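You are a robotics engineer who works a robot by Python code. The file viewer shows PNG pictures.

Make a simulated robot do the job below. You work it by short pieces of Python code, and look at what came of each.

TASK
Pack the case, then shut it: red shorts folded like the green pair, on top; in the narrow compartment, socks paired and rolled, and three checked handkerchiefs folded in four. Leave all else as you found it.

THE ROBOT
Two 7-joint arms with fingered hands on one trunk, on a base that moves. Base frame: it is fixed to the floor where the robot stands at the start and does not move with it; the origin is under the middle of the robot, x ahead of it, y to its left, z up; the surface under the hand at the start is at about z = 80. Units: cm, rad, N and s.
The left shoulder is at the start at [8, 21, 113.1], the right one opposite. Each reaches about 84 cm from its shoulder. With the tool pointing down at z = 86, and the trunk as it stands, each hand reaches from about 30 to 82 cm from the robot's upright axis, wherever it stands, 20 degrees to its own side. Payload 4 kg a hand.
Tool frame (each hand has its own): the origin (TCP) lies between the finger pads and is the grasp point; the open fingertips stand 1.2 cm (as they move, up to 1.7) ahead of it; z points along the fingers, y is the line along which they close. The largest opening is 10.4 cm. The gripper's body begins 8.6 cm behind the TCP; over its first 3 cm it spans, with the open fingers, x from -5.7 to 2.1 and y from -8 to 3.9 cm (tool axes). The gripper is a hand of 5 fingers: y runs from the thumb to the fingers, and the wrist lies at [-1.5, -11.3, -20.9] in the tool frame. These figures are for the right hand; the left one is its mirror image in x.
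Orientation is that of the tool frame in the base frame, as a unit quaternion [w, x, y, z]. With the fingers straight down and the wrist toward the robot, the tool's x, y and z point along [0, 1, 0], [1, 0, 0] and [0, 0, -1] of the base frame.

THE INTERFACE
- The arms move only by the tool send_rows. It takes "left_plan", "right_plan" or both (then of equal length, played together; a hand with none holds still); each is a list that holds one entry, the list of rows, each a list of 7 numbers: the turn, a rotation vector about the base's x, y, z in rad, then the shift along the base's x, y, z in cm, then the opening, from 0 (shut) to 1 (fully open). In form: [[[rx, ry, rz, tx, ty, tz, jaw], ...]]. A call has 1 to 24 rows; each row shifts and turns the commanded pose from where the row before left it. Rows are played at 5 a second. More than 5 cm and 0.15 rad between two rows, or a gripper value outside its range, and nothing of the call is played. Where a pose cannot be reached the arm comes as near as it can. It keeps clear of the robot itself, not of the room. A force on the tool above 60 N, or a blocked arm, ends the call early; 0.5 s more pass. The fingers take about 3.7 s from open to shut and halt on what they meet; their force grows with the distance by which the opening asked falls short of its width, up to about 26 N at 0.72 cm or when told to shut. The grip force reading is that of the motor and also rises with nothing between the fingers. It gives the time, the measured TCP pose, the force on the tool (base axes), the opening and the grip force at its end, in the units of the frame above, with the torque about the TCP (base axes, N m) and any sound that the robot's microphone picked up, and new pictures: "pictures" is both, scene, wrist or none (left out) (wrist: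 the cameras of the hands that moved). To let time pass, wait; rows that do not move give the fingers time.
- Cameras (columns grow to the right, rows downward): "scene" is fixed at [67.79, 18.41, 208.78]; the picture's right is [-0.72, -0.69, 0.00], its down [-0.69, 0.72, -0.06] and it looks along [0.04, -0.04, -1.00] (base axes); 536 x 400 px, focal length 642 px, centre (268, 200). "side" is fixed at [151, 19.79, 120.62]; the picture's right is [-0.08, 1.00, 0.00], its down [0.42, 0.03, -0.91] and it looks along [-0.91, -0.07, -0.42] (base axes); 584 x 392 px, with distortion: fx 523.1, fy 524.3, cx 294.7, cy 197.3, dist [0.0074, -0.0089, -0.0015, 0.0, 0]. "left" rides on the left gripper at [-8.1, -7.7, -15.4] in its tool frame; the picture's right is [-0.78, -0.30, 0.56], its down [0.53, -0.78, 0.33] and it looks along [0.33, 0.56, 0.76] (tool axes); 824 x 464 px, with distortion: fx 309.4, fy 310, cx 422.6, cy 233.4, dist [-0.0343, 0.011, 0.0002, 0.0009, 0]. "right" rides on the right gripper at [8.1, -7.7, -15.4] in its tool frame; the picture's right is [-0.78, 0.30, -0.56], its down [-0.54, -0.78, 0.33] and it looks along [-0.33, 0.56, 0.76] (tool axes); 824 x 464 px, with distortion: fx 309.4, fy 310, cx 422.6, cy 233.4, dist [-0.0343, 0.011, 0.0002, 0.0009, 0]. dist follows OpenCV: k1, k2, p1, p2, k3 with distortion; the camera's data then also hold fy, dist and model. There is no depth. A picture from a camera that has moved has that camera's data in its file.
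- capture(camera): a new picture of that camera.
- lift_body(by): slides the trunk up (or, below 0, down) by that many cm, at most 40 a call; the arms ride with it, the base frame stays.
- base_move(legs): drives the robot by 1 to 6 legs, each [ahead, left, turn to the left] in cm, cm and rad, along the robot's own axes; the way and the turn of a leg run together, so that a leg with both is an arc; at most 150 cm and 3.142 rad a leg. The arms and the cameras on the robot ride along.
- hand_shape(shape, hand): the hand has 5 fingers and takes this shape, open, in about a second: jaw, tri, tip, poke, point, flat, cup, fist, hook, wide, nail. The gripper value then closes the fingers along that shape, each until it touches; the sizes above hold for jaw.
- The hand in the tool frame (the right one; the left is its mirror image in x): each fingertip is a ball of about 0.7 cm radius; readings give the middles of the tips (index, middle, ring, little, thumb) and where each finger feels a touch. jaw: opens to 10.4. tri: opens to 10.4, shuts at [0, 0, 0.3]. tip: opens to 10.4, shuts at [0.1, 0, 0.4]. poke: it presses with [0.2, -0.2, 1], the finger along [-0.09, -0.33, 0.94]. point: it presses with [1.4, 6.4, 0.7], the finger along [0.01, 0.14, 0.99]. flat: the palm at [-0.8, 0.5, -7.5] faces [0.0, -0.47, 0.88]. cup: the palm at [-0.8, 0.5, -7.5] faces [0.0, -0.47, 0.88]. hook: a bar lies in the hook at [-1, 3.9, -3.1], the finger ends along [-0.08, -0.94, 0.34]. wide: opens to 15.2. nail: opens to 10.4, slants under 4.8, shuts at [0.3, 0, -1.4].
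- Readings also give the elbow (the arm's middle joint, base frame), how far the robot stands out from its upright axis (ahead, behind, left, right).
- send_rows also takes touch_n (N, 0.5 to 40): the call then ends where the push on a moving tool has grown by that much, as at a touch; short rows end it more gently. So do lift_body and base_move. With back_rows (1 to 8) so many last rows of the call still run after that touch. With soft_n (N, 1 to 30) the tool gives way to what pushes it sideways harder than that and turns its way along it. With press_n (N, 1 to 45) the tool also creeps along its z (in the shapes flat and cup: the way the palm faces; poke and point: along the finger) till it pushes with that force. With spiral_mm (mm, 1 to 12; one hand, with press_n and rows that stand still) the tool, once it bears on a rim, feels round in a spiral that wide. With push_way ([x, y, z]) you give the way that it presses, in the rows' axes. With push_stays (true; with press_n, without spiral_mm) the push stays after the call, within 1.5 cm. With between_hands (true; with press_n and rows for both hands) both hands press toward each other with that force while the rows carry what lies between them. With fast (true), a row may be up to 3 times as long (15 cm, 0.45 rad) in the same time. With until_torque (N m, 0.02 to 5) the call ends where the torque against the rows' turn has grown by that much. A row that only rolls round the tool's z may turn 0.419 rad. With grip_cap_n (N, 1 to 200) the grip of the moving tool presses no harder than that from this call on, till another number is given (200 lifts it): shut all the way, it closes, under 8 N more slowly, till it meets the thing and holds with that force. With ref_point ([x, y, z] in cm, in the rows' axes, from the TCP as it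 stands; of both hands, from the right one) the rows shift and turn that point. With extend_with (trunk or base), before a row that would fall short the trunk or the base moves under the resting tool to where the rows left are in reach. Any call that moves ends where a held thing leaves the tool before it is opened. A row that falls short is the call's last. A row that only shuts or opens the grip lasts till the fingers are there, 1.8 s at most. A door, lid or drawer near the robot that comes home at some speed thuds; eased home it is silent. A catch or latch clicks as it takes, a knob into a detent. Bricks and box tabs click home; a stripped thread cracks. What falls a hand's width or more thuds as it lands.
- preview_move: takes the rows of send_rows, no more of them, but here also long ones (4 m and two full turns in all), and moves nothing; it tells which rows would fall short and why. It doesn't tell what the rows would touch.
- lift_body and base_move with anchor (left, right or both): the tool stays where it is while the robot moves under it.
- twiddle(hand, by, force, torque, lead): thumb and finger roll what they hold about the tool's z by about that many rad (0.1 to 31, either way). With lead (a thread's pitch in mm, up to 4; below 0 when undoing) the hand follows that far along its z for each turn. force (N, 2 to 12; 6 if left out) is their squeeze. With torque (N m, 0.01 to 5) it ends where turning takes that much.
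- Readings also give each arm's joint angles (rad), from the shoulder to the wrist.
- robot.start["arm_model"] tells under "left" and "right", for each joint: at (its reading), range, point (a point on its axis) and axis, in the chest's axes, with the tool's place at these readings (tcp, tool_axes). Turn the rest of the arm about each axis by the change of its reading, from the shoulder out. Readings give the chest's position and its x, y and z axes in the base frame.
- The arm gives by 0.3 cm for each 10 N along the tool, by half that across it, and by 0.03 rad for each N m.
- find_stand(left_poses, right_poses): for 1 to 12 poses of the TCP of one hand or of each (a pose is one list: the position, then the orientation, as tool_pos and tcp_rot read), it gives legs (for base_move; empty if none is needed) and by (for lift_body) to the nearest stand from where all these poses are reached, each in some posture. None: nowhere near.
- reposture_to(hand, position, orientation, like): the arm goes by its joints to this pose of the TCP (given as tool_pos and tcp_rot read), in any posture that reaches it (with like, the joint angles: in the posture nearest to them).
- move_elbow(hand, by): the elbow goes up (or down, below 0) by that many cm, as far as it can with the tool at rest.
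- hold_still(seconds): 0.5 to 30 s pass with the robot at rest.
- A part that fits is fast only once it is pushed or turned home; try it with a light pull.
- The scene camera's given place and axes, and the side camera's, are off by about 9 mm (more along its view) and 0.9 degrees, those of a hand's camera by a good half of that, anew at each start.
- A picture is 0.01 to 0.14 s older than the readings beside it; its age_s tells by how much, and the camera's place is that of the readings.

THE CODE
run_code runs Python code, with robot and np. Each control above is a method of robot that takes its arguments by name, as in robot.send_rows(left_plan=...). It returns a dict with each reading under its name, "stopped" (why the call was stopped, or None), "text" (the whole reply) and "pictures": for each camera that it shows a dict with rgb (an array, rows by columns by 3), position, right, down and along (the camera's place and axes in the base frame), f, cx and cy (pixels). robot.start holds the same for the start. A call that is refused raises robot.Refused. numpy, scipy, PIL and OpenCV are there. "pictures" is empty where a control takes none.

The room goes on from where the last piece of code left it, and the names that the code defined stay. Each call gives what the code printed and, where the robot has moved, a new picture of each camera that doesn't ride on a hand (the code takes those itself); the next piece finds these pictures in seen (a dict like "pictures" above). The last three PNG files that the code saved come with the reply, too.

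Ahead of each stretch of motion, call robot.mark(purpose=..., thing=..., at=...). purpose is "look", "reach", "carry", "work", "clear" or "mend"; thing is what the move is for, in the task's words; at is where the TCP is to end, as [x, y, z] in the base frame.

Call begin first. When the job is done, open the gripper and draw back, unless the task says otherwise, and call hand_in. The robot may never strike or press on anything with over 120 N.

Request:
begin()

```text
The code runs in /workdir/runs/start0.
t: 0.0
left_tool_pos: [44.84, 27.95, 92.66]
left_tcp_rot: [0.0, 0.707, 0.707, 0.0]
left_wrist_force: [0.0, 0.0, 0.0]
left_moment: [0.0, 0.0, 0.0]
left_opening: 10.37
left_grip_force: 0.1
left_shape: jaw
left_fingertips: [[-0.61, 5.79, 0.3], [1.04, 5.91, 0.4], [2.71, 5.93, 0.05], [4.33, 5.71, -1.88], [0.0, -5.87, 0.15]]
left_joint angles: [1.157, 0.848, -1.03, 2.093, 0.73, -1.709, 0.384]
left_elbow: [15.2, 41.7, 92.5]
right_tool_pos: [55.31, -19.42, 92.62]
right_tcp_rot: [-0.001, 0.708, 0.706, -0.001]
right_wrist_force: [0.0, 0.0, 0.0]
right_moment: [0.0, 0.0, 0.0]
right_opening: 10.37
right_grip_force: 0.0
right_shape: jaw
right_fingertips: [[0.69, 5.76, 0.24], [-1.16, 5.92, 0.34], [-2.74, 5.9, -0.07], [-4.29, 5.6, -1.89], [0.0, -5.87, 0.2]]
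right_joint angles: [0.009, 0.703, -0.014, 1.737, 0.007, -1.794, 0.009]
right_elbow: [25.89, -21.2, 89.0]
trunk travel left (down, up): [-50.6, 33.4]
robot x, y, heading: [0.23, -0.05, -0.003]
stands out: [63.0, 27.0, 49.0, 27.0]
chest position: [0.27, 0.07, 113.61]
chest axes: [[1.0, 0.0, -0.0024], [0.0, 1.0, -0.0006], [0.0024, 0.0006, 1.0]]
at 0 s; pictures: scene, side
```

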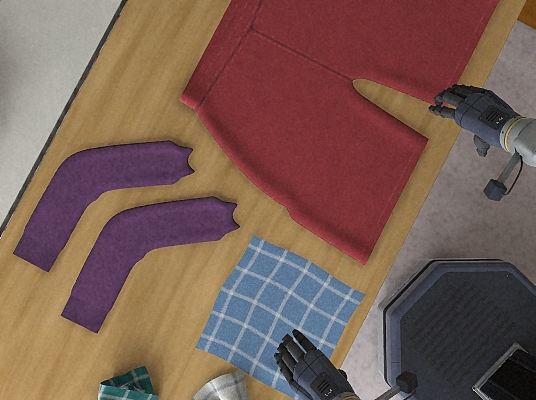

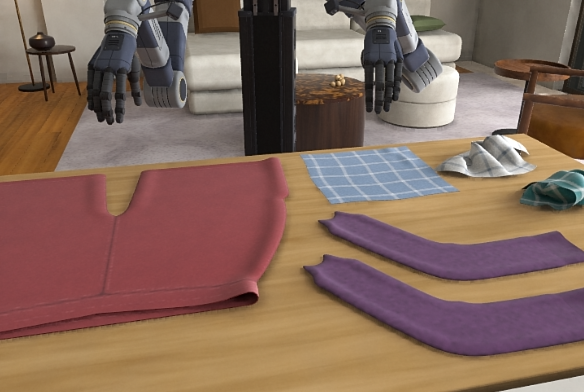

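```python
import numpy as np, cv2, json
from PIL import Image
print(robot.start.keys())
print(robot.start['arm_model'])
print([a for a in dir(robot) if not a.startswith('_')])
P={}
for c in ['scene','side','left','right']:
    r=robot.capture(camera=c)
    print(r['text'])
    P[c]=r['pictures'][c]
    print({k:v for k,v in P[c].items() if k!='rgb'})
Image.fromarray(P['left']['rgb']).save('l.png')
Image.fromarray(P['right']['rgb']).save('r.png')
Image.fromarray(P['scene']['rgb']).resize((1608,1200),Image.LANCZOS).save('s.png')
```

```text
dict_keys(['stopped', 'text', 't', 'left_tool_pos', 'left_tcp_rot', 'left_wrist_force', 'left_moment', 'left_opening', 'left_grip_force', 'left_shape', 'left_fingertips', 'left_joint angles', 'left_elbow', 'right_tool_pos', 'right_tcp_rot', 'right_wrist_force', 'right_moment', 'right_opening', 'right_grip_force', 'right_shape', 'right_fingertips', 'right_joint angles', 'right_elbow', 'trunk travel left (down, up)', 'robot x, y, heading', 'stands out', 'chest position', 'chest axes', 'pictures', 'arm_model'])
{'left': {'at': [1.15733, 0.84788, -1.02992, 2.09248, 0.72867, -1.70955, 0.38362], 'range': [[-1.8675, 1.8675], [-1.15192, 2.16421], [-2.56563, 2.56563], [0.03491, 2.56563], [-2.86234, 2.86234], [-2.00713, 2.00713], [-3.00197, 3.00197]], 'point': [[7.71, 20.93, 6.54], [7.73, 20.93, -0.46], [10.45, 27.11, -6.4], [14.97, 41.61, -21.05], [19.74, 36.89, -13.9], [32.95, 29.33, -0.32], [37.19, 29.33, -5.89]], 'axis': [[-0.0024, -0.0006, 1.0], [0.9157, -0.4018, 0.002], [-0.3029, -0.687, 0.6605], [0.2451, -0.7259, -0.6427], [-0.6475, 0.3708, -0.6658], [-0.2976, -0.9273, -0.227], [-0.6053, -0.0006, 0.796]], 'slides': [False, False, False, False, False, False, False], 'tcp': [44.39, 27.84, -21.19], 'tool_axes': [[-0.0003, 1.0, 0.0005], [1.0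, 0.0003, 0.0044], [0.0044, 0.0005, -1.0]]}, 'right': {'at': [0.00925, 0.70407, -0.01326, 1.73625, 0.00611, -1.79367, 0.0082], 'range': [[-1.8675, 1.8675], [-1.15192, 2.16421], [-2.56563, 2.56563], [0.03491, 2.56563], [-2.86234, 2.86234], [-2.00713, 2.00713], [-3.00197, 3.00197]], 'point': [[7.71, -21.07, 6.52], [7.73, -21.07, -0.48], [13.57, -21.12, -7.33], [25.68, -21.25, -24.6], [30.33, -21.17, -15.97], [43.45, -21.04, -0.35], [47.68, -21.04, -5.93]], 'axis': [[0.0024, 0.0006, -1.0], [-0.0093, -1.0, -0.0006], [0.6492, -0.0056, -0.7606], [0.0008, -1.0, 0.008], [0.6434, 0.0066, 0.7655], [0.0054, -1.0, 0.004], [0.6043, 0.0001, -0.7967]], 'slides': [False, False, False, False, False, False, False], 'tcp': [54.86, -19.53, -21.23], 'tool_axes': [[0.0012, 1.0, 0.001], [1.0, -0.0012, 0.0031], [0.0031, 0.001, -1.0]]}}
['Refused', 'start']
taken
{'position': array([ 67.79,  18.41, 208.78]), 'right': array([-0.7207, -0.6933,  0.    ]), 'down': array([-0.6922,  0.7195, -0.0554]), 'along': array([ 0.0384, -0.0399, -0.9985]), 'f': 642.5, 'cx': 268.0, 'cy': 200.0, 'age_s': 0.025}
taken
{'position': array([151.  ,  19.79, 120.62]), 'right': array([-0.0797,  0.9968,  0.    ]), 'down': array([ 0.4151,  0.0332, -0.9092]), 'along': array([-0.9063, -0.0725, -0.4165]), 'f': 523.1, 'cx': 294.7, 'cy': 197.3, 'fy': 524.3, 'dist': array([ 0.0074, -0.0089, -0.0015,  0.    ,  0.    ]), 'model': 'radial', 'age_s': 0.02}
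taken
{'position': array([ 37.13,  19.8 , 108.05]), 'right': array([-0.2974, -0.7752, -0.5573]), 'down': array([-0.776 ,  0.5364, -0.3319]), 'along': array([ 0.5562,  0.3337, -0.761 ]), 'f': 309.4, 'cx': 422.6, 'cy': 233.4, 'fy': 310.0, 'dist': array([-0.0343,  0.011 ,  0.0002,  0.0009,  0.    ]), 'model': 'radial', 'age_s': 0.028}
taken
{'position': array([ 47.68, -11.32, 108.07]), 'right': array([ 0.2943, -0.7777,  0.5555]), 'down': array([-0.7789, -0.532 , -0.3321]), 'along': array([ 0.5538, -0.3349, -0.7623]), 'f': 309.4, 'cx': 422.6, 'cy': 233.4, 'fy': 310.0, 'dist': array([-0.0343,  0.011 ,  0.0002,  0.0009,  0.    ]), 'model': 'radial', 'age_s': 0.041}
at 0 s; pictures: l.png, r.png, s.png
```

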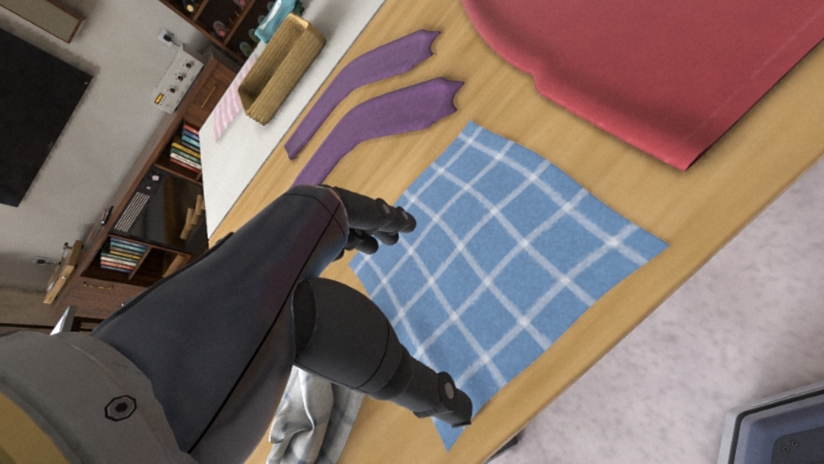

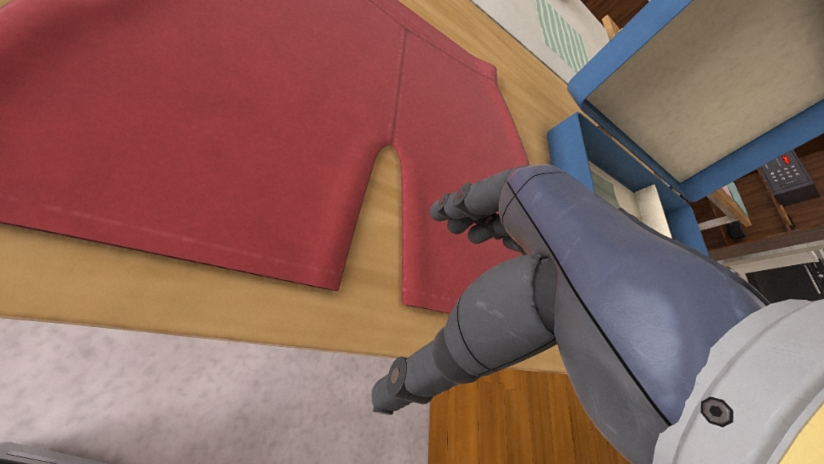

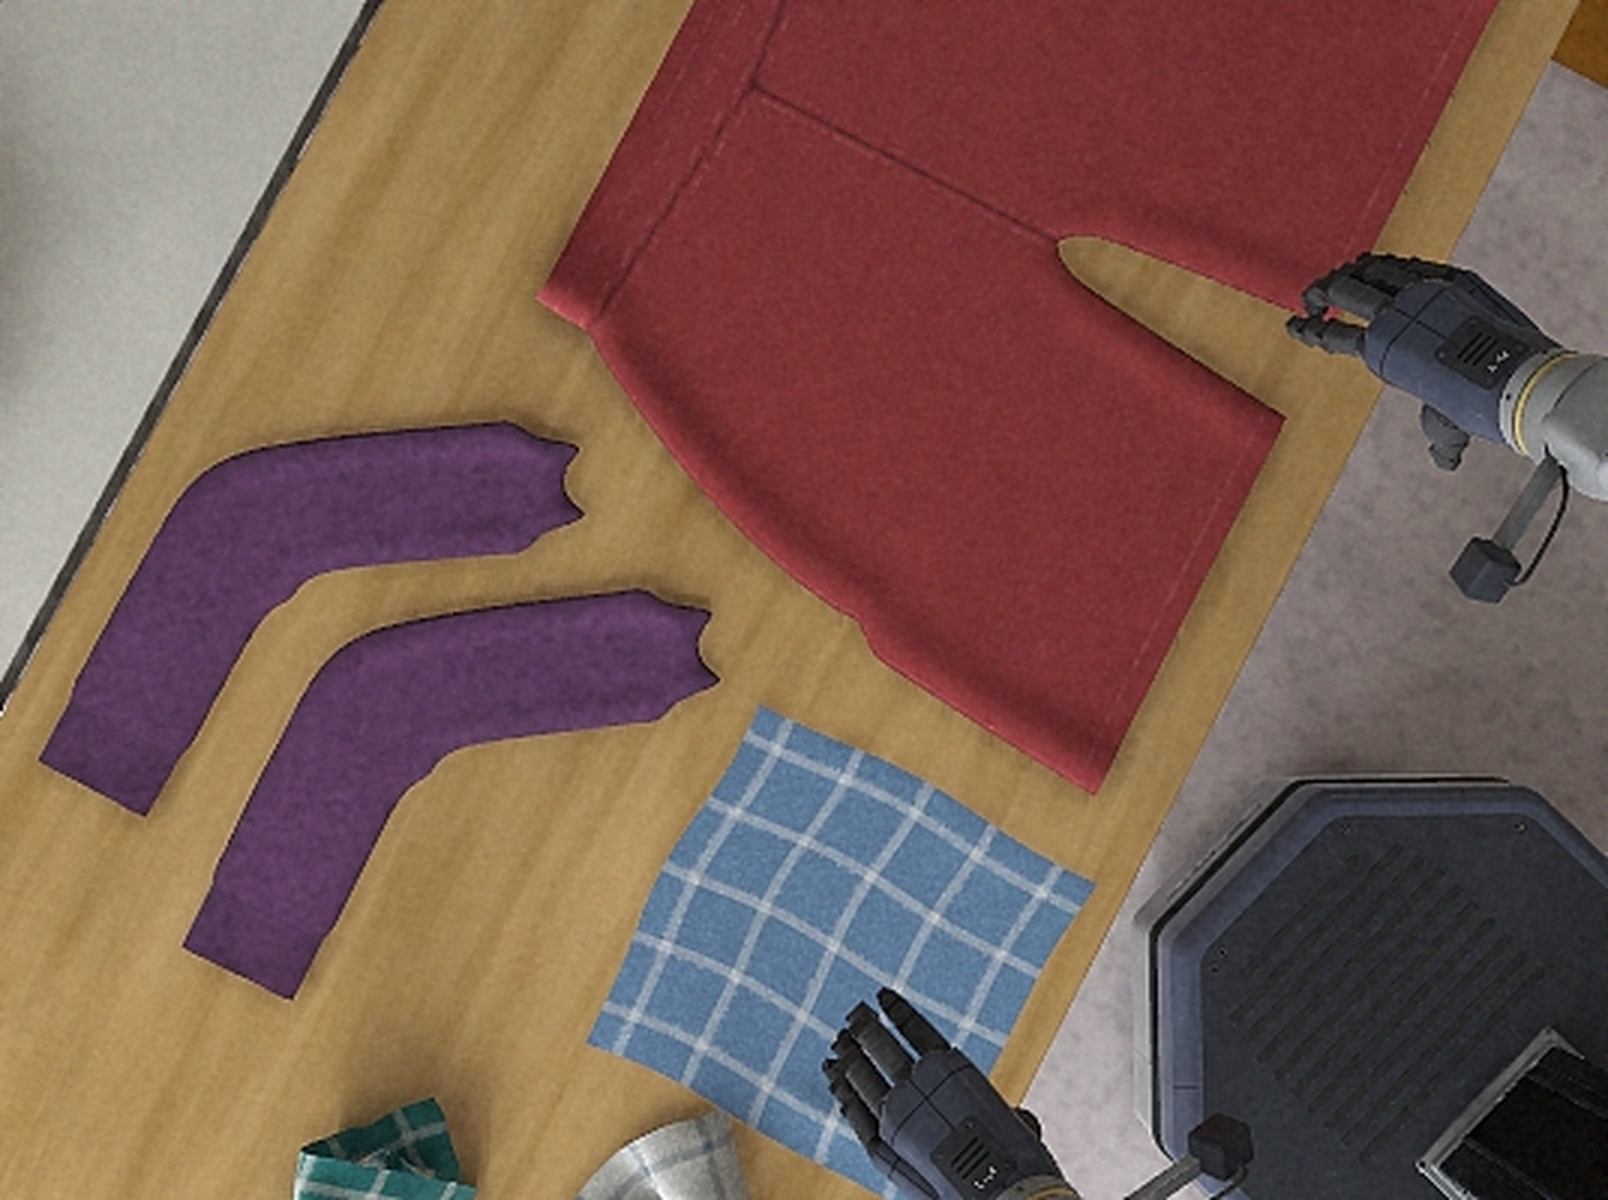

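```python
from scipy.spatial.transform import Rotation as Rot
from PIL import ImageDraw
def Kd(p):
    K=np.array([[p['f'],0,p['cx']],[0,p.get('fy',p['f']),p['cy']],[0,0,1.]])
    return K,np.array(p.get('dist',np.zeros(5)),float)
def Rm(p): return np.array([p['right'],p['down'],p['along']],float)
def ray(p,u,v):
    K,d=Kd(p)
    x=cv2.undistortPointsIter(np.array([[[u,v]]],float),K,d,None,None,(3,50,1e-9)).ravel()
    r=Rm(p).T@np.array([x[0],x[1],1.]); return r/np.linalg.norm(r)
def onz(p,u,v,z=80.):
    r=ray(p,u,v); o=np.array(p['position']); return o+r*(z-o[2])/r[2]
def proj(p,X):
    X=np.atleast_2d(np.array(X,float)); c=(X-np.array(p['position']))@Rm(p).T
    K,d=Kd(p); zz=np.maximum(c[:,2],1e-3)
    x=c[:,0]/zz;y=c[:,1]/zz;r2=x*x+y*y
    s=1+d[0]*r2+d[1]*r2**2+d[4]*r2**3
    xd=x*s+2*d[2]*x*y+d[3]*(r2+2*x*x); yd=y*s+d[2]*(r2+2*y*y)+2*d[3]*x*y
    uv=np.stack([K[0,0]*xd+K[0,2],K[1,1]*yd+K[1,2]],1)
    uv[(c[:,2]<=1e-3)|(r2>4)]=-1e4
    return uv
def tri(obs):
    A=np.zeros((3,3));b=np.zeros(3)
    for p,u,v in obs:
        r=ray(p,u,v);M=np.eye(3)-np.outer(r,r);A+=M;b+=M@np.array(p['position'])
    X=np.linalg.solve(A,b)
    return X,[np.round(proj(p,X)[0]-[u,v],1) for p,u,v in obs]
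def ortho(p,x0,x1,y0,y1,z=80.,s=8,grid=10):
    # up = +x, left = +y
    H=int((x1-x0)*s);W=int((y1-y0)*s)
    xs=x1-(np.arange(H)+.5)/s; ys=y1-(np.arange(W)+.5)/s
    XX,YY=np.meshgrid(xs,ys,indexing='ij')
    uv=proj(p,np.stack([XX.ravel(),YY.ravel(),np.full(XX.size,z)],1)).astype(np.float32)
    im=cv2.remap(p['rgb'],uv[:,0].reshape(H,W),uv[:,1].reshape(H,W),cv2.INTER_CUBIC)
    if grid:
        ov=im.copy()
        for x in np.arange(np.ceil(x0/grid)*grid,x1,grid):
            r=int((x1-x)*s);cv2.line(ov,(0,r),(W,r),(255,255,255),1)
        for y in np.arange(np.ceil(y0/grid)*grid,y1,grid):
            c=int((y1-y)*s);cv2.line(ov,(c,0),(c,H),(255,255,255),1)
        im=cv2.addWeighted(im,.7,ov,.3,0)
        for x in np.arange(np.ceil(x0/grid)*grid,x1,grid):
            r=int((x1-x)*s);cv2.putText(im,'%g'%x,(2,r-2),0,.45,(255,255,0),1)
        for y in np.arange(np.ceil(y0/grid)*grid,y1,grid):
            c=int((y1-y)*s);cv2.putText(im,'%g'%y,(c+2,12),0,.45,(255,255,0),1)
    return im
def save(im,n): Image.fromarray(im).save(n)
save(ortho(P['scene'],10,130,-70,90,s=7),'o1.png')
save(np.vstack([ortho(P['right'],10,130,-130,30,s=5),ortho(P['left'],10,130,-30,130,s=5)]),'o2.png')
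save(ortho(P['side'],10,130,-70,90,s=7),'o3.png')
```

```text
at 0 s; pictures: o1.png, o2.png, o3.png
```

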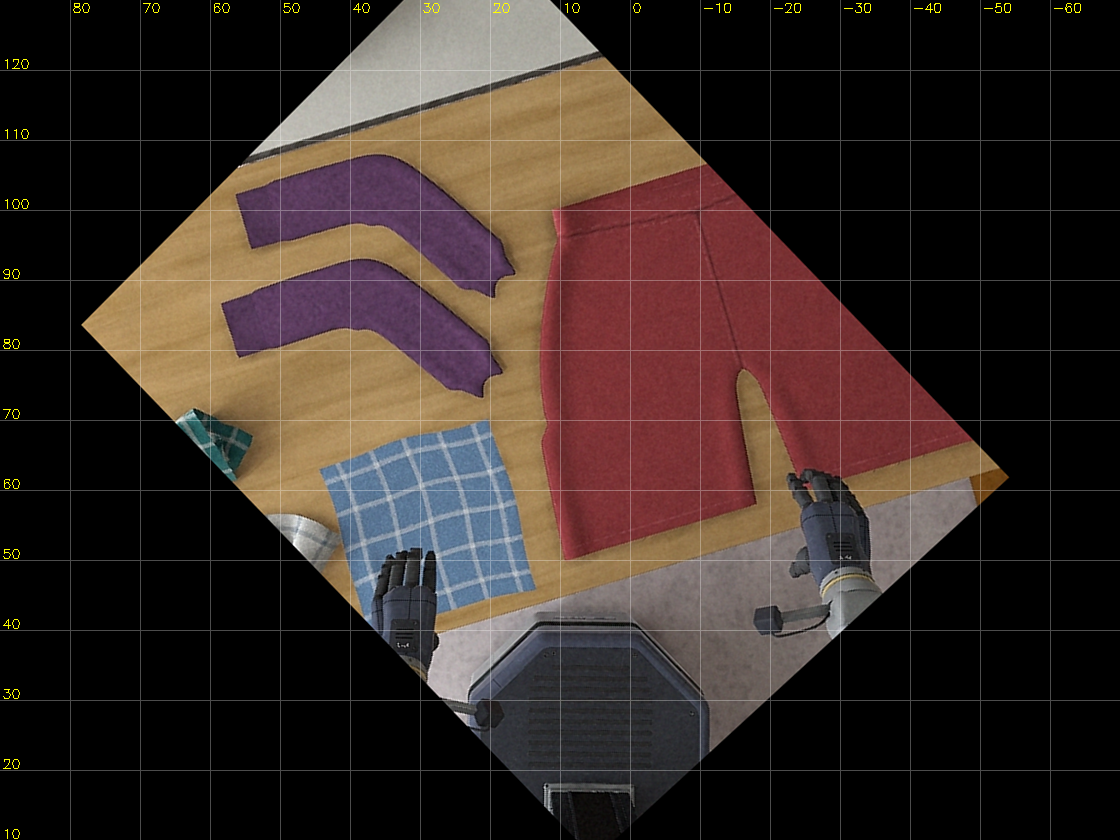

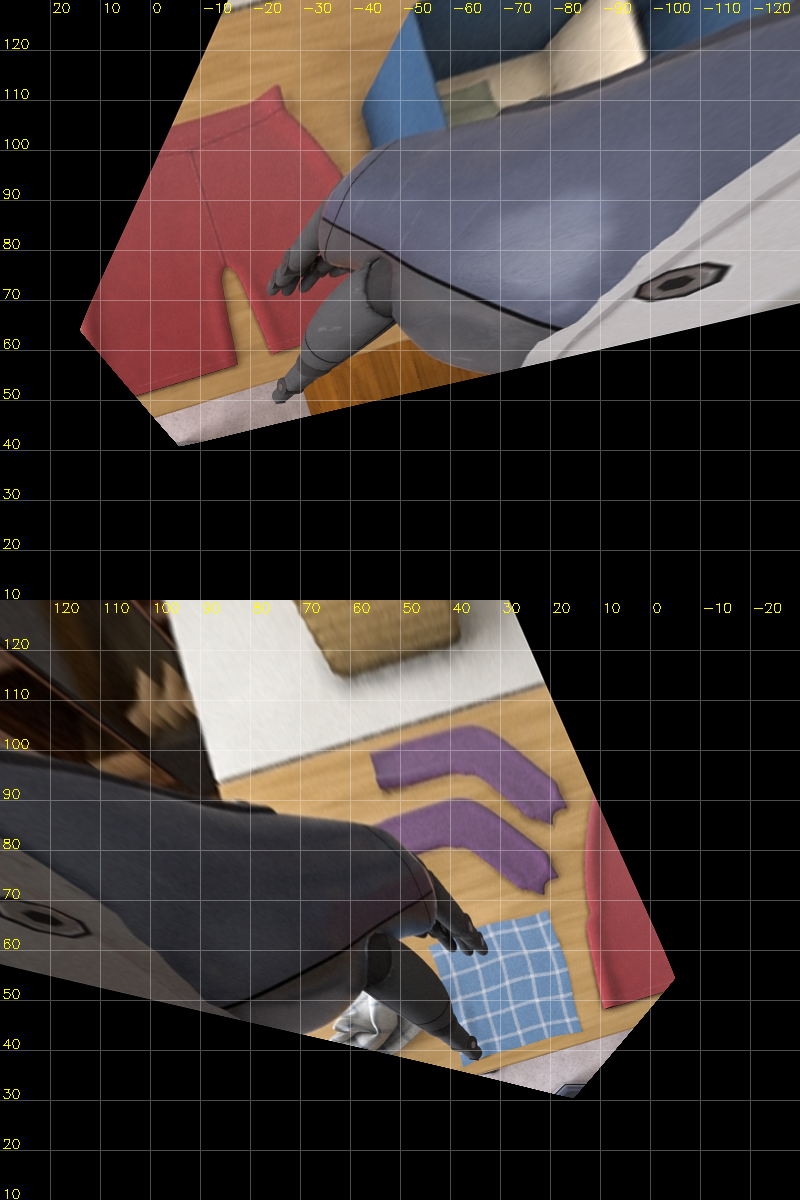

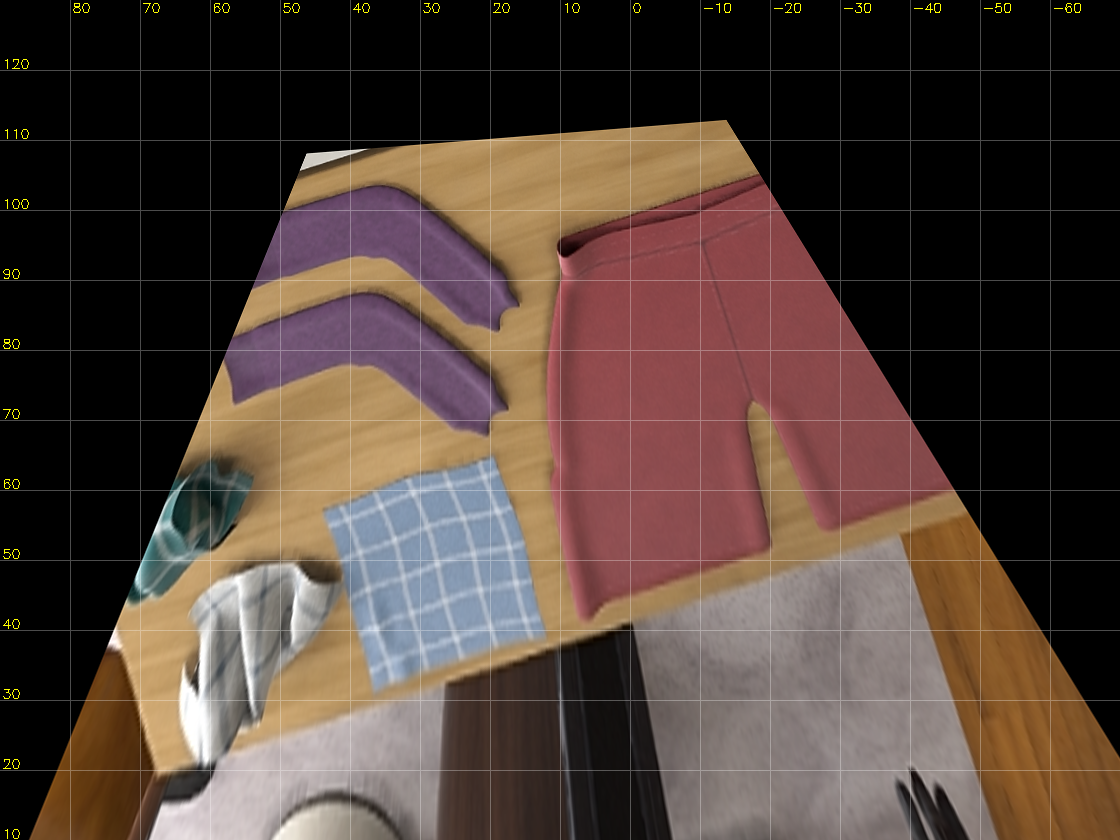

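```python
import os
print(os.cpu_count())
def zoom(p,u0,v0,u1,v1,s=4,step=20):
    rgb=p['rgb'] if isinstance(p,dict) else p
    im=cv2.resize(rgb[v0:v1,u0:u1],None,fx=s,fy=s,interpolation=cv2.INTER_CUBIC)
    if step:
        for u in range((u0//step+1)*step,u1,step):
            c=int((u-u0+.5)*s);cv2.line(im,(c,0),(c,8),(255,255,0),1);cv2.putText(im,str(u),(c-12,20),0,.4,(255,255,0),1)
        for v in range((v0//step+1)*step,v1,step):
            c=int((v-v0+.5)*s);cv2.line(im,(0,c),(8,c),(255,255,0),1);cv2.putText(im,str(v),(10,c+4),0,.4,(255,255,0),1)
    return im
save(zoom(P['side'],0,0,584,392,3,20),'a.png')
save(zoom(P['right'],500,0,824,300,4,20),'b.png')
```

```text
2
at 0 s; pictures: a.png, b.png
```

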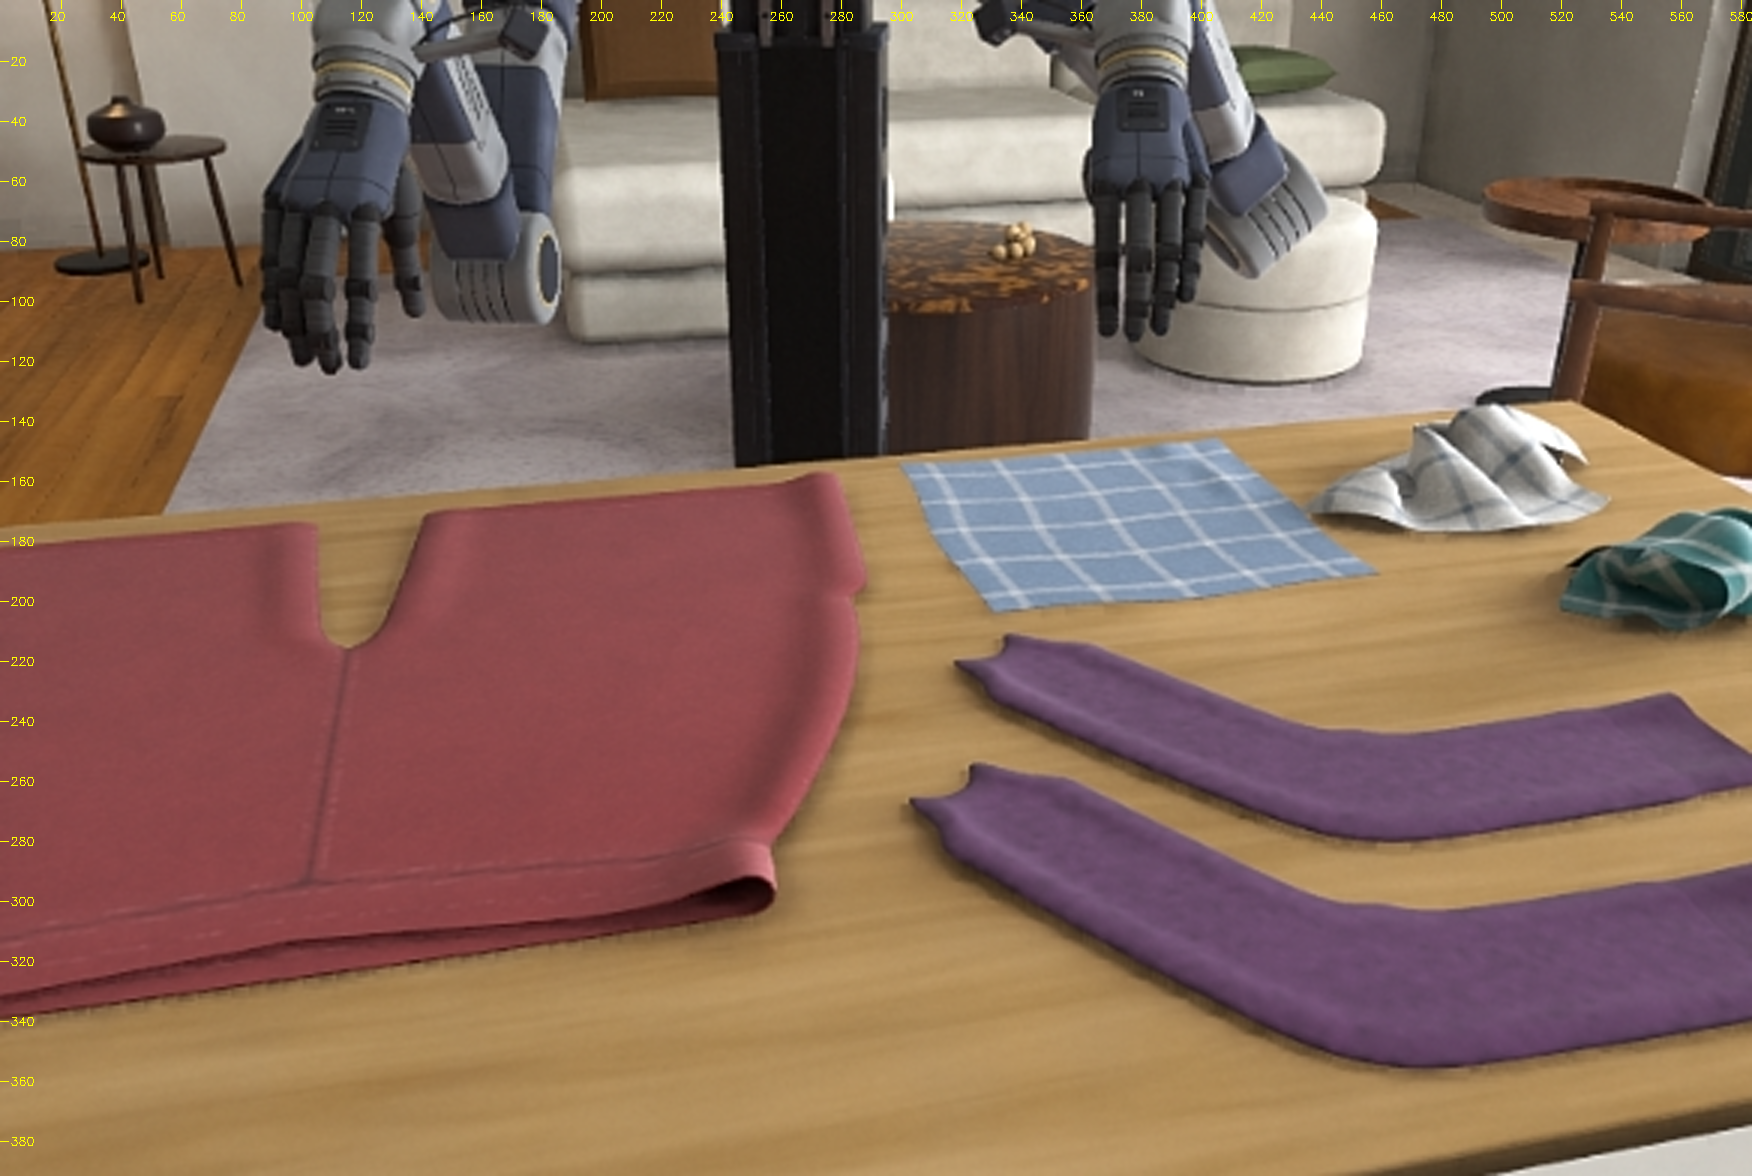

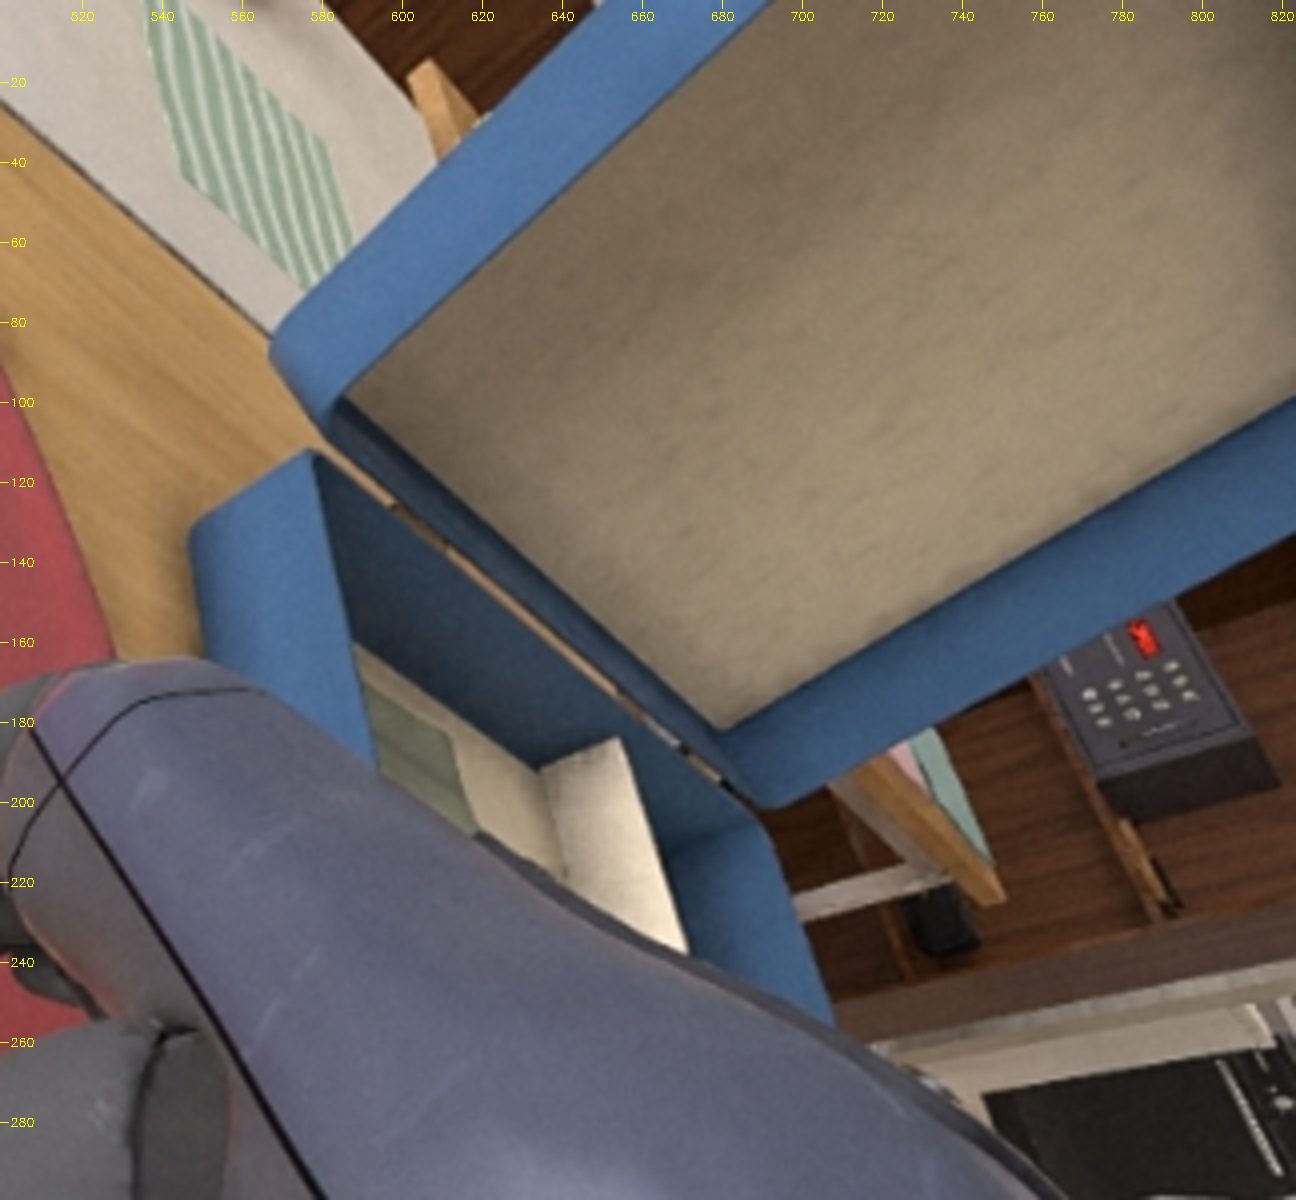

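```python
save(zoom(P['left'],270,10,710,464,3,20),'a.png')
save(zoom(P['right'],280,10,520,430,3,20),'b.png')
S0=robot.start
def tips(r,h):
    q=r[h+'_tcp_rot'];R=Rot.from_quat([q[1],q[2],q[3],q[0]]).as_matrix()
    return np.array(r[h+'_tool_pos'])+np.array(r[h+'_fingertips'])@R.T
for h in ['left','right']:
    T=tips(S0,h)
    print(h,T.round(2))
    for c in P: print(c,proj(P[c],T).round(1).tolist())
save(np.hstack([zoom(P['scene'],420,70,500,170,8,10),zoom(P['scene'],265,300,345,400,8,10)]),'c.png')
```

```text
left [[50.63 27.34 92.36]
 [50.75 28.99 92.26]
 [50.77 30.66 92.61]
 [50.55 32.28 94.54]
 [38.97 27.95 92.51]]
scene [[302.4, 338.0], [295.6, 344.2], [289.1, 351.2], [284.0, 360.8], [347.4, 386.4]]
side [[374.2, 116.6], [382.8, 117.4], [391.6, 115.9], [400.8, 105.9], [374.0, 100.9]]
left [[406.9, 216.1], [390.2, 227.9], [370.5, 238.3], [336.2, 244.2], [458.1, 393.4]]
right [[-10000.0, -10000.0], [-10000.0, -10000.0], [-10000.0, -10000.0], [-10000.0, -10000.0], [-10000.0, -10000.0]]
right [[ 61.07 -18.75  92.36]
 [ 61.23 -20.6   92.26]
 [ 61.2  -22.18  92.67]
 [ 60.9  -23.73  94.49]
 [ 49.44 -19.4   92.44]]
scene [[435.4, 114.5], [441.5, 106.8], [448.1, 100.3], [458.1, 93.1], [484.6, 155.7]]
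side [[124.4, 126.6], [114.3, 127.1], [105.6, 124.7], [96.5, 114.4], [142.6, 109.4]]
left [[-10000.0, -10000.0], [-10000.0, -10000.0], [-10000.0, -10000.0], [-10000.0, -10000.0], [-10000.0, -10000.0]]
right [[436.6, 215.5], [455.6, 228.4], [474.9, 238.2], [507.5, 244.9], [385.7, 393.4]]
at 0 s; pictures: a.png, b.png, c.png
```

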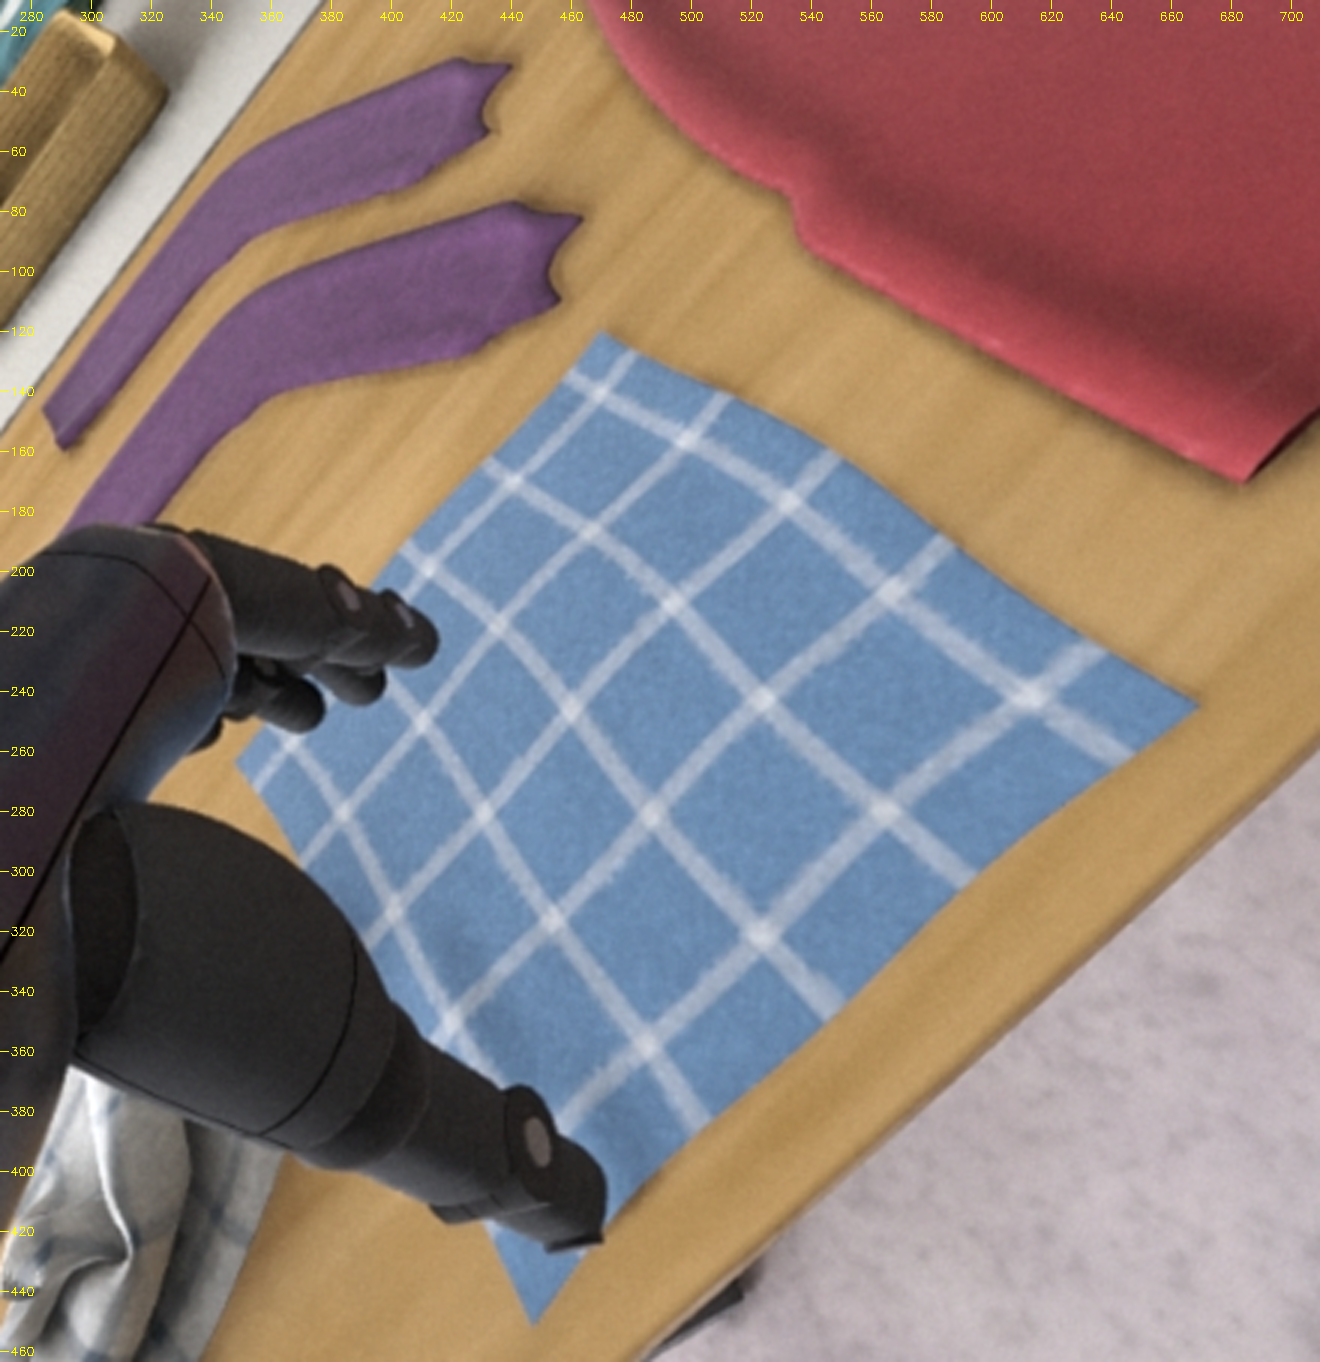

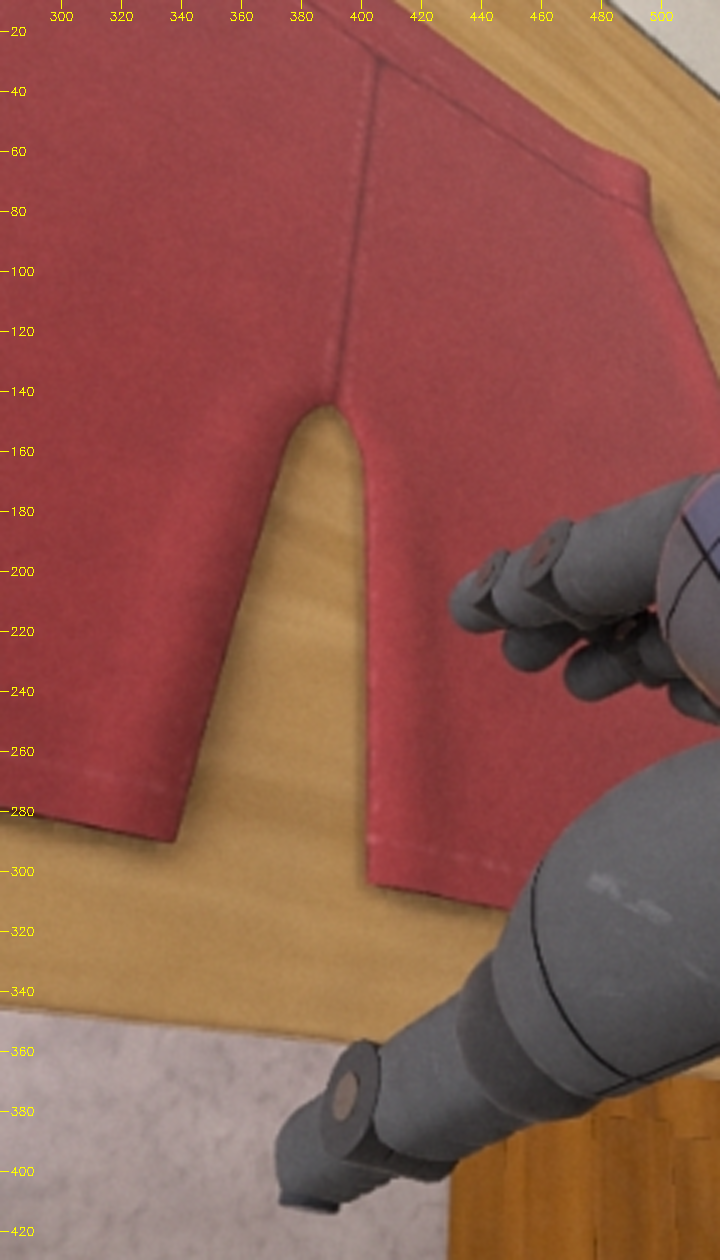

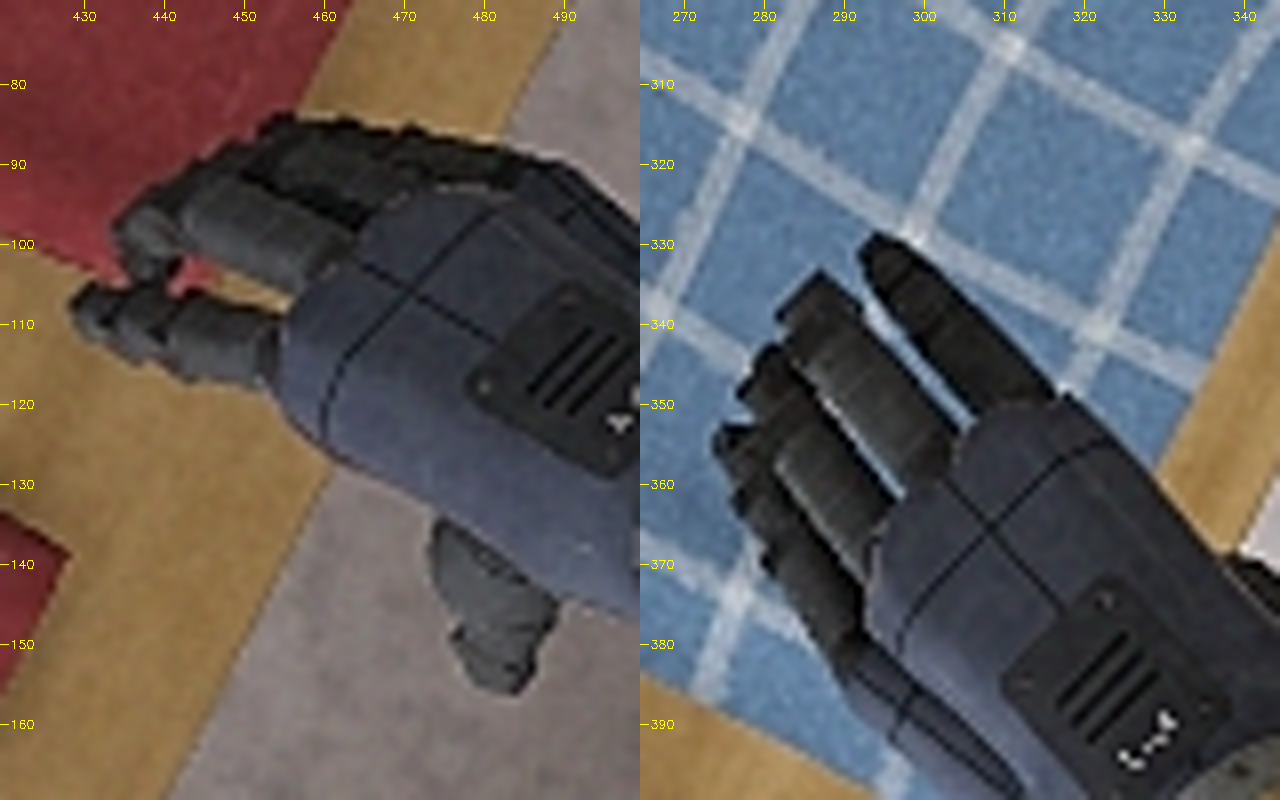

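```python
from scipy.optimize import least_squares
CAMS=['scene','side','left','right']
CORR={c:np.zeros(6) for c in CAMS}
def fix(p,c,x=None):
    x=CORR[c] if x is None else x
    R=Rm(p); U_,_,Vt=np.linalg.svd(R); R=U_@Vt
    q=dict(p); q['position']=np.array(p['position'])+R.T@x[:3]
    R2=Rot.from_rotvec(x[3:]).as_matrix().T@R
    q['right'],q['down'],q['along']=R2
    return q
def z3(px,py,u0=0,v0=0,s=3): return (u0+px/s-.5+ .5/s, v0+py/s-.5+.5/s)
L=lambda x,y:z3(x,y,270,10); Rr=lambda x,y:z3(x,y,280,10)
P0=dict(P)
# points: (dz over table or None, sigma, [(cam,pic,u,v)])
PTS=[]
def addpt(dz,sig,**kw): PTS.append((dz,sig,[(c,P0[c],*uv) for c,uv in kw.items()]))
addpt(.15,.1,scene=z3(1095,884),side=z3(900,463),left=L(1201,706))
addpt(.15,.1,scene=z3(759,705),side=z3(995,611),left=L(601,330))
addpt(.15,.1,scene=z3(586,1043),side=z3(1379,572),left=L(236,763))
addpt(.15,.1,side=z3(1218,438),left=L(535,1327))
addpt(.15,.1,scene=z3(1044,897),side=z3(944,473),left=L(1030,696))
addpt(.15,.1,scene=z3(776,748),side=z3(1010,591),left=L(601,395))
addpt(.15,.1,scene=z3(834,948),side=z3(1118,520),left=L(572,708))
addpt(.3,.3,scene=z3(720,681),side=z3(1006,634),left=L(561,300))
addpt(.3,.3,scene=z3(712,612),side=z3(953,662),left=L(585,217))
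addpt(.3,.3,scene=z3(585,515),side=z3(971,764),left=L(492,131))
addpt(.3,.3,scene=z3(580,448),side=z3(907,800),left=L(513,65))
addpt(.5,.5,scene=z3(146,817),left=L(63,451))
addpt(.5,.5,scene=z3(38,761),left=L(42,409))
addpt(1,.7,scene=z3(752,90),side=z3(312,884),right=Rr(378,58))
addpt(.8,.7,scene=z3(1058,243),side=z3(347,648),right=Rr(334,403))
addpt(1,1,scene=z3(1286,418),right=Rr(176,841))
addpt(1,1,scene=z3(1098,795),left=L(1243,484))
TL=tips(S0,'left');TR=tips(S0,'right')
KN=[]  # known points (X,cam,pic,u,v,sigma)
for X,uv in zip(TR[[0,1,2]],[(358,360),(330,363),(303,356)]): KN.append((X,'side',P0['side'],*z3(*uv),.8))
for X,uv in zip(TL[:4],[(1108,328),(1134,330),(1159,324),(1188,293)]): KN.append((X,'side',P0['side'],*z3(*uv),.8))
KN.append((TR[0],'scene',P0['scene'],432,109,1.5)); KN.append((TR[4],'scene',P0['scene'],481.5,151.5,1.5))
KN.append((TL[0],'scene',P0['scene'],296,332.5,1.5))
for X,uv in zip(TL[:3],[(410,640),(360,680),(298,707)]): KN.append((X,'left',P0['left'],*L(*uv),2))
for X,uv in zip(TR[:3],[(478,604),(530,645),(592,675)]): KN.append((X,'right',P0['right'],*Rr(*uv),2))
ZT=80.; ZTprior=(80,2.)
def bundle():
    global ZT
    X0=[tri([(fix(p,c),u,v) for c,p,u,v in ob])[0] for dz,s,ob in PTS]
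    x0=np.concatenate([np.concatenate([CORR[c] for c in CAMS]),[ZT],np.ravel(X0)])
    def f(x):
        cc={c:x[6*i:6*i+6] for i,c in enumerate(CAMS)};zt=x[24];X=x[25:].reshape(-1,3);r=[]
        cache={}
        def fp(p,c):
            if id(p) not in cache: cache[id(p)]=fix(p,c,cc[c])
            return cache[id(p)]
        for c in CAMS:
            k=1 if c in('scene','side') else .55
            r+=list(cc[c][:3]/(k*np.array([.6,.6,1.])))+list(cc[c][3:]/(k*.011))
        r.append((zt-ZTprior[0])/ZTprior[1])
        for (dz,s,ob),Xi in zip(PTS,X):
            if dz is not None: r.append((Xi[2]-zt-dz)/s)
            for c,p,u,v in ob: r+=list((proj(fp(p,c),Xi)[0]-[u,v])/.7)
        for Xk,c,p,u,v,s in KN: r+=list((proj(fp(p,c),Xk)[0]-[u,v])/s)
        return np.array(r)
    s=least_squares(f,x0,loss='soft_l1',f_scale=2,x_scale='jac')
    for i,c in enumerate(CAMS): CORR[c]=s.x[6*i:6*i+6]
    ZT=s.x[24]
    print('rms',np.sqrt(np.mean(s.fun**2)),'ZT',ZT,'+-',np.sqrt(np.linalg.inv(s.jac.T@s.jac)[24,24]))
    for c in CAMS: print(c,CORR[c].round(4))
    return s
s=bundle()
print(s.x[25:].reshape(-1,3).round(2)); print(s.fun.round(1))
```

```text
rms 0.5147883046697617 ZT 80.00229970440675 +- 0.09213716298720112
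scene [ 0.1323  0.2195  1.0583 -0.0074  0.0074 -0.0073]
side [ 0.2666  0.1505 -0.3251 -0.0131  0.0057  0.0063]
left [ 0.0987 -0.4614  0.1701  0.002  -0.0059 -0.0026]
right [-0.0651  0.1917  0.512  -0.0039  0.0011 -0.0006]
[[ 44.24  13.34  80.13]
 [ 68.49  20.37  80.19]
 [ 61.13  44.09  80.12]
 [ 37.03  37.07  80.13]
 [ 46.42  16.33  80.24]
 [ 65.59  21.65  80.15]
 [ 53.92  28.34  80.15]
 [ 71.49  21.05  80.3 ]
 [ 75.01  18.19  80.24]
 [ 85.57  19.38  80.27]
 [ 88.96  16.51  80.27]
 [ 92.14  53.62  80.67]
 [ 99.86  56.12  80.25]
 [ 97.6   -8.66  80.49]
 [ 75.81 -15.52  80.4 ]
 [ 56.78 -17.64  80.83]
 [ 48.51   9.23  80.57]]
[ 0.2  0.4  1.1 -0.7  0.7 -0.7  0.4  0.3 -0.3 -1.2  0.5  0.6  0.3 -1.4
  0.3  0.3 -1.  -0.4 -0.2  0.6  0.9 -0.6  0.2 -0.1  0.  -0.2  1.2  0.9
  0.2  0.3 -0.2 -0.4  0.4  0.3 -0.  -0.5  0.5 -0.3  0.3 -0.3  0.4  0.1
  0.3 -0.2 -0.1 -0.3 -0.3  0.1 -0.5  0.  -0.1  0.9 -0.7 -0.7 -1.8  0.5
 -0.1  0.8 -0.1  0.7  0.7  2.6  0.6  0.5 -1.2  0.  -0.3 -0.5 -1.  -0.1
 -0.4  0.5  0.  -0.  -0.2 -0.3 -0.1 -0.2  0.2 -0.2  0.1  0.2  0.   0.1
 -0.1 -0.2 -0.1  0.3 -0.4 -0.3 -0.1 -0.6  0.4 -0.1 -0.1 -0.2  0.2 -0.1
  0.2  0.   0.3  0.  -0.2 -0.1  0.3 -0.5  0.   0.1 -0.1 -0.2 -0.7 -0.1
 -0.1 -0.2 -0.2 -0.3 -0.  -0.6 -0.5  0.   0.7 -0.1  0.7  0.3 -0.2  0.2
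 -0.2 -0.1 -0.1 -0.4 -1.4  0.5  0.4 -0.1  0.4  0.3 -0.5 -0.2 -0.1 -0.3
  0.3 -0.6  0.1 -0.4  0.6  0.1 -0.1  0.5 -0.1  0.  -0.3 -0.3  0.1  0.5
  0.4  0.1  0.4 -0.8  0.8 -0.1 -0.7  0.   0.3 -0.1 -0.2 -0.1]
at 0 s; pictures: none, as the robot has not moved
```

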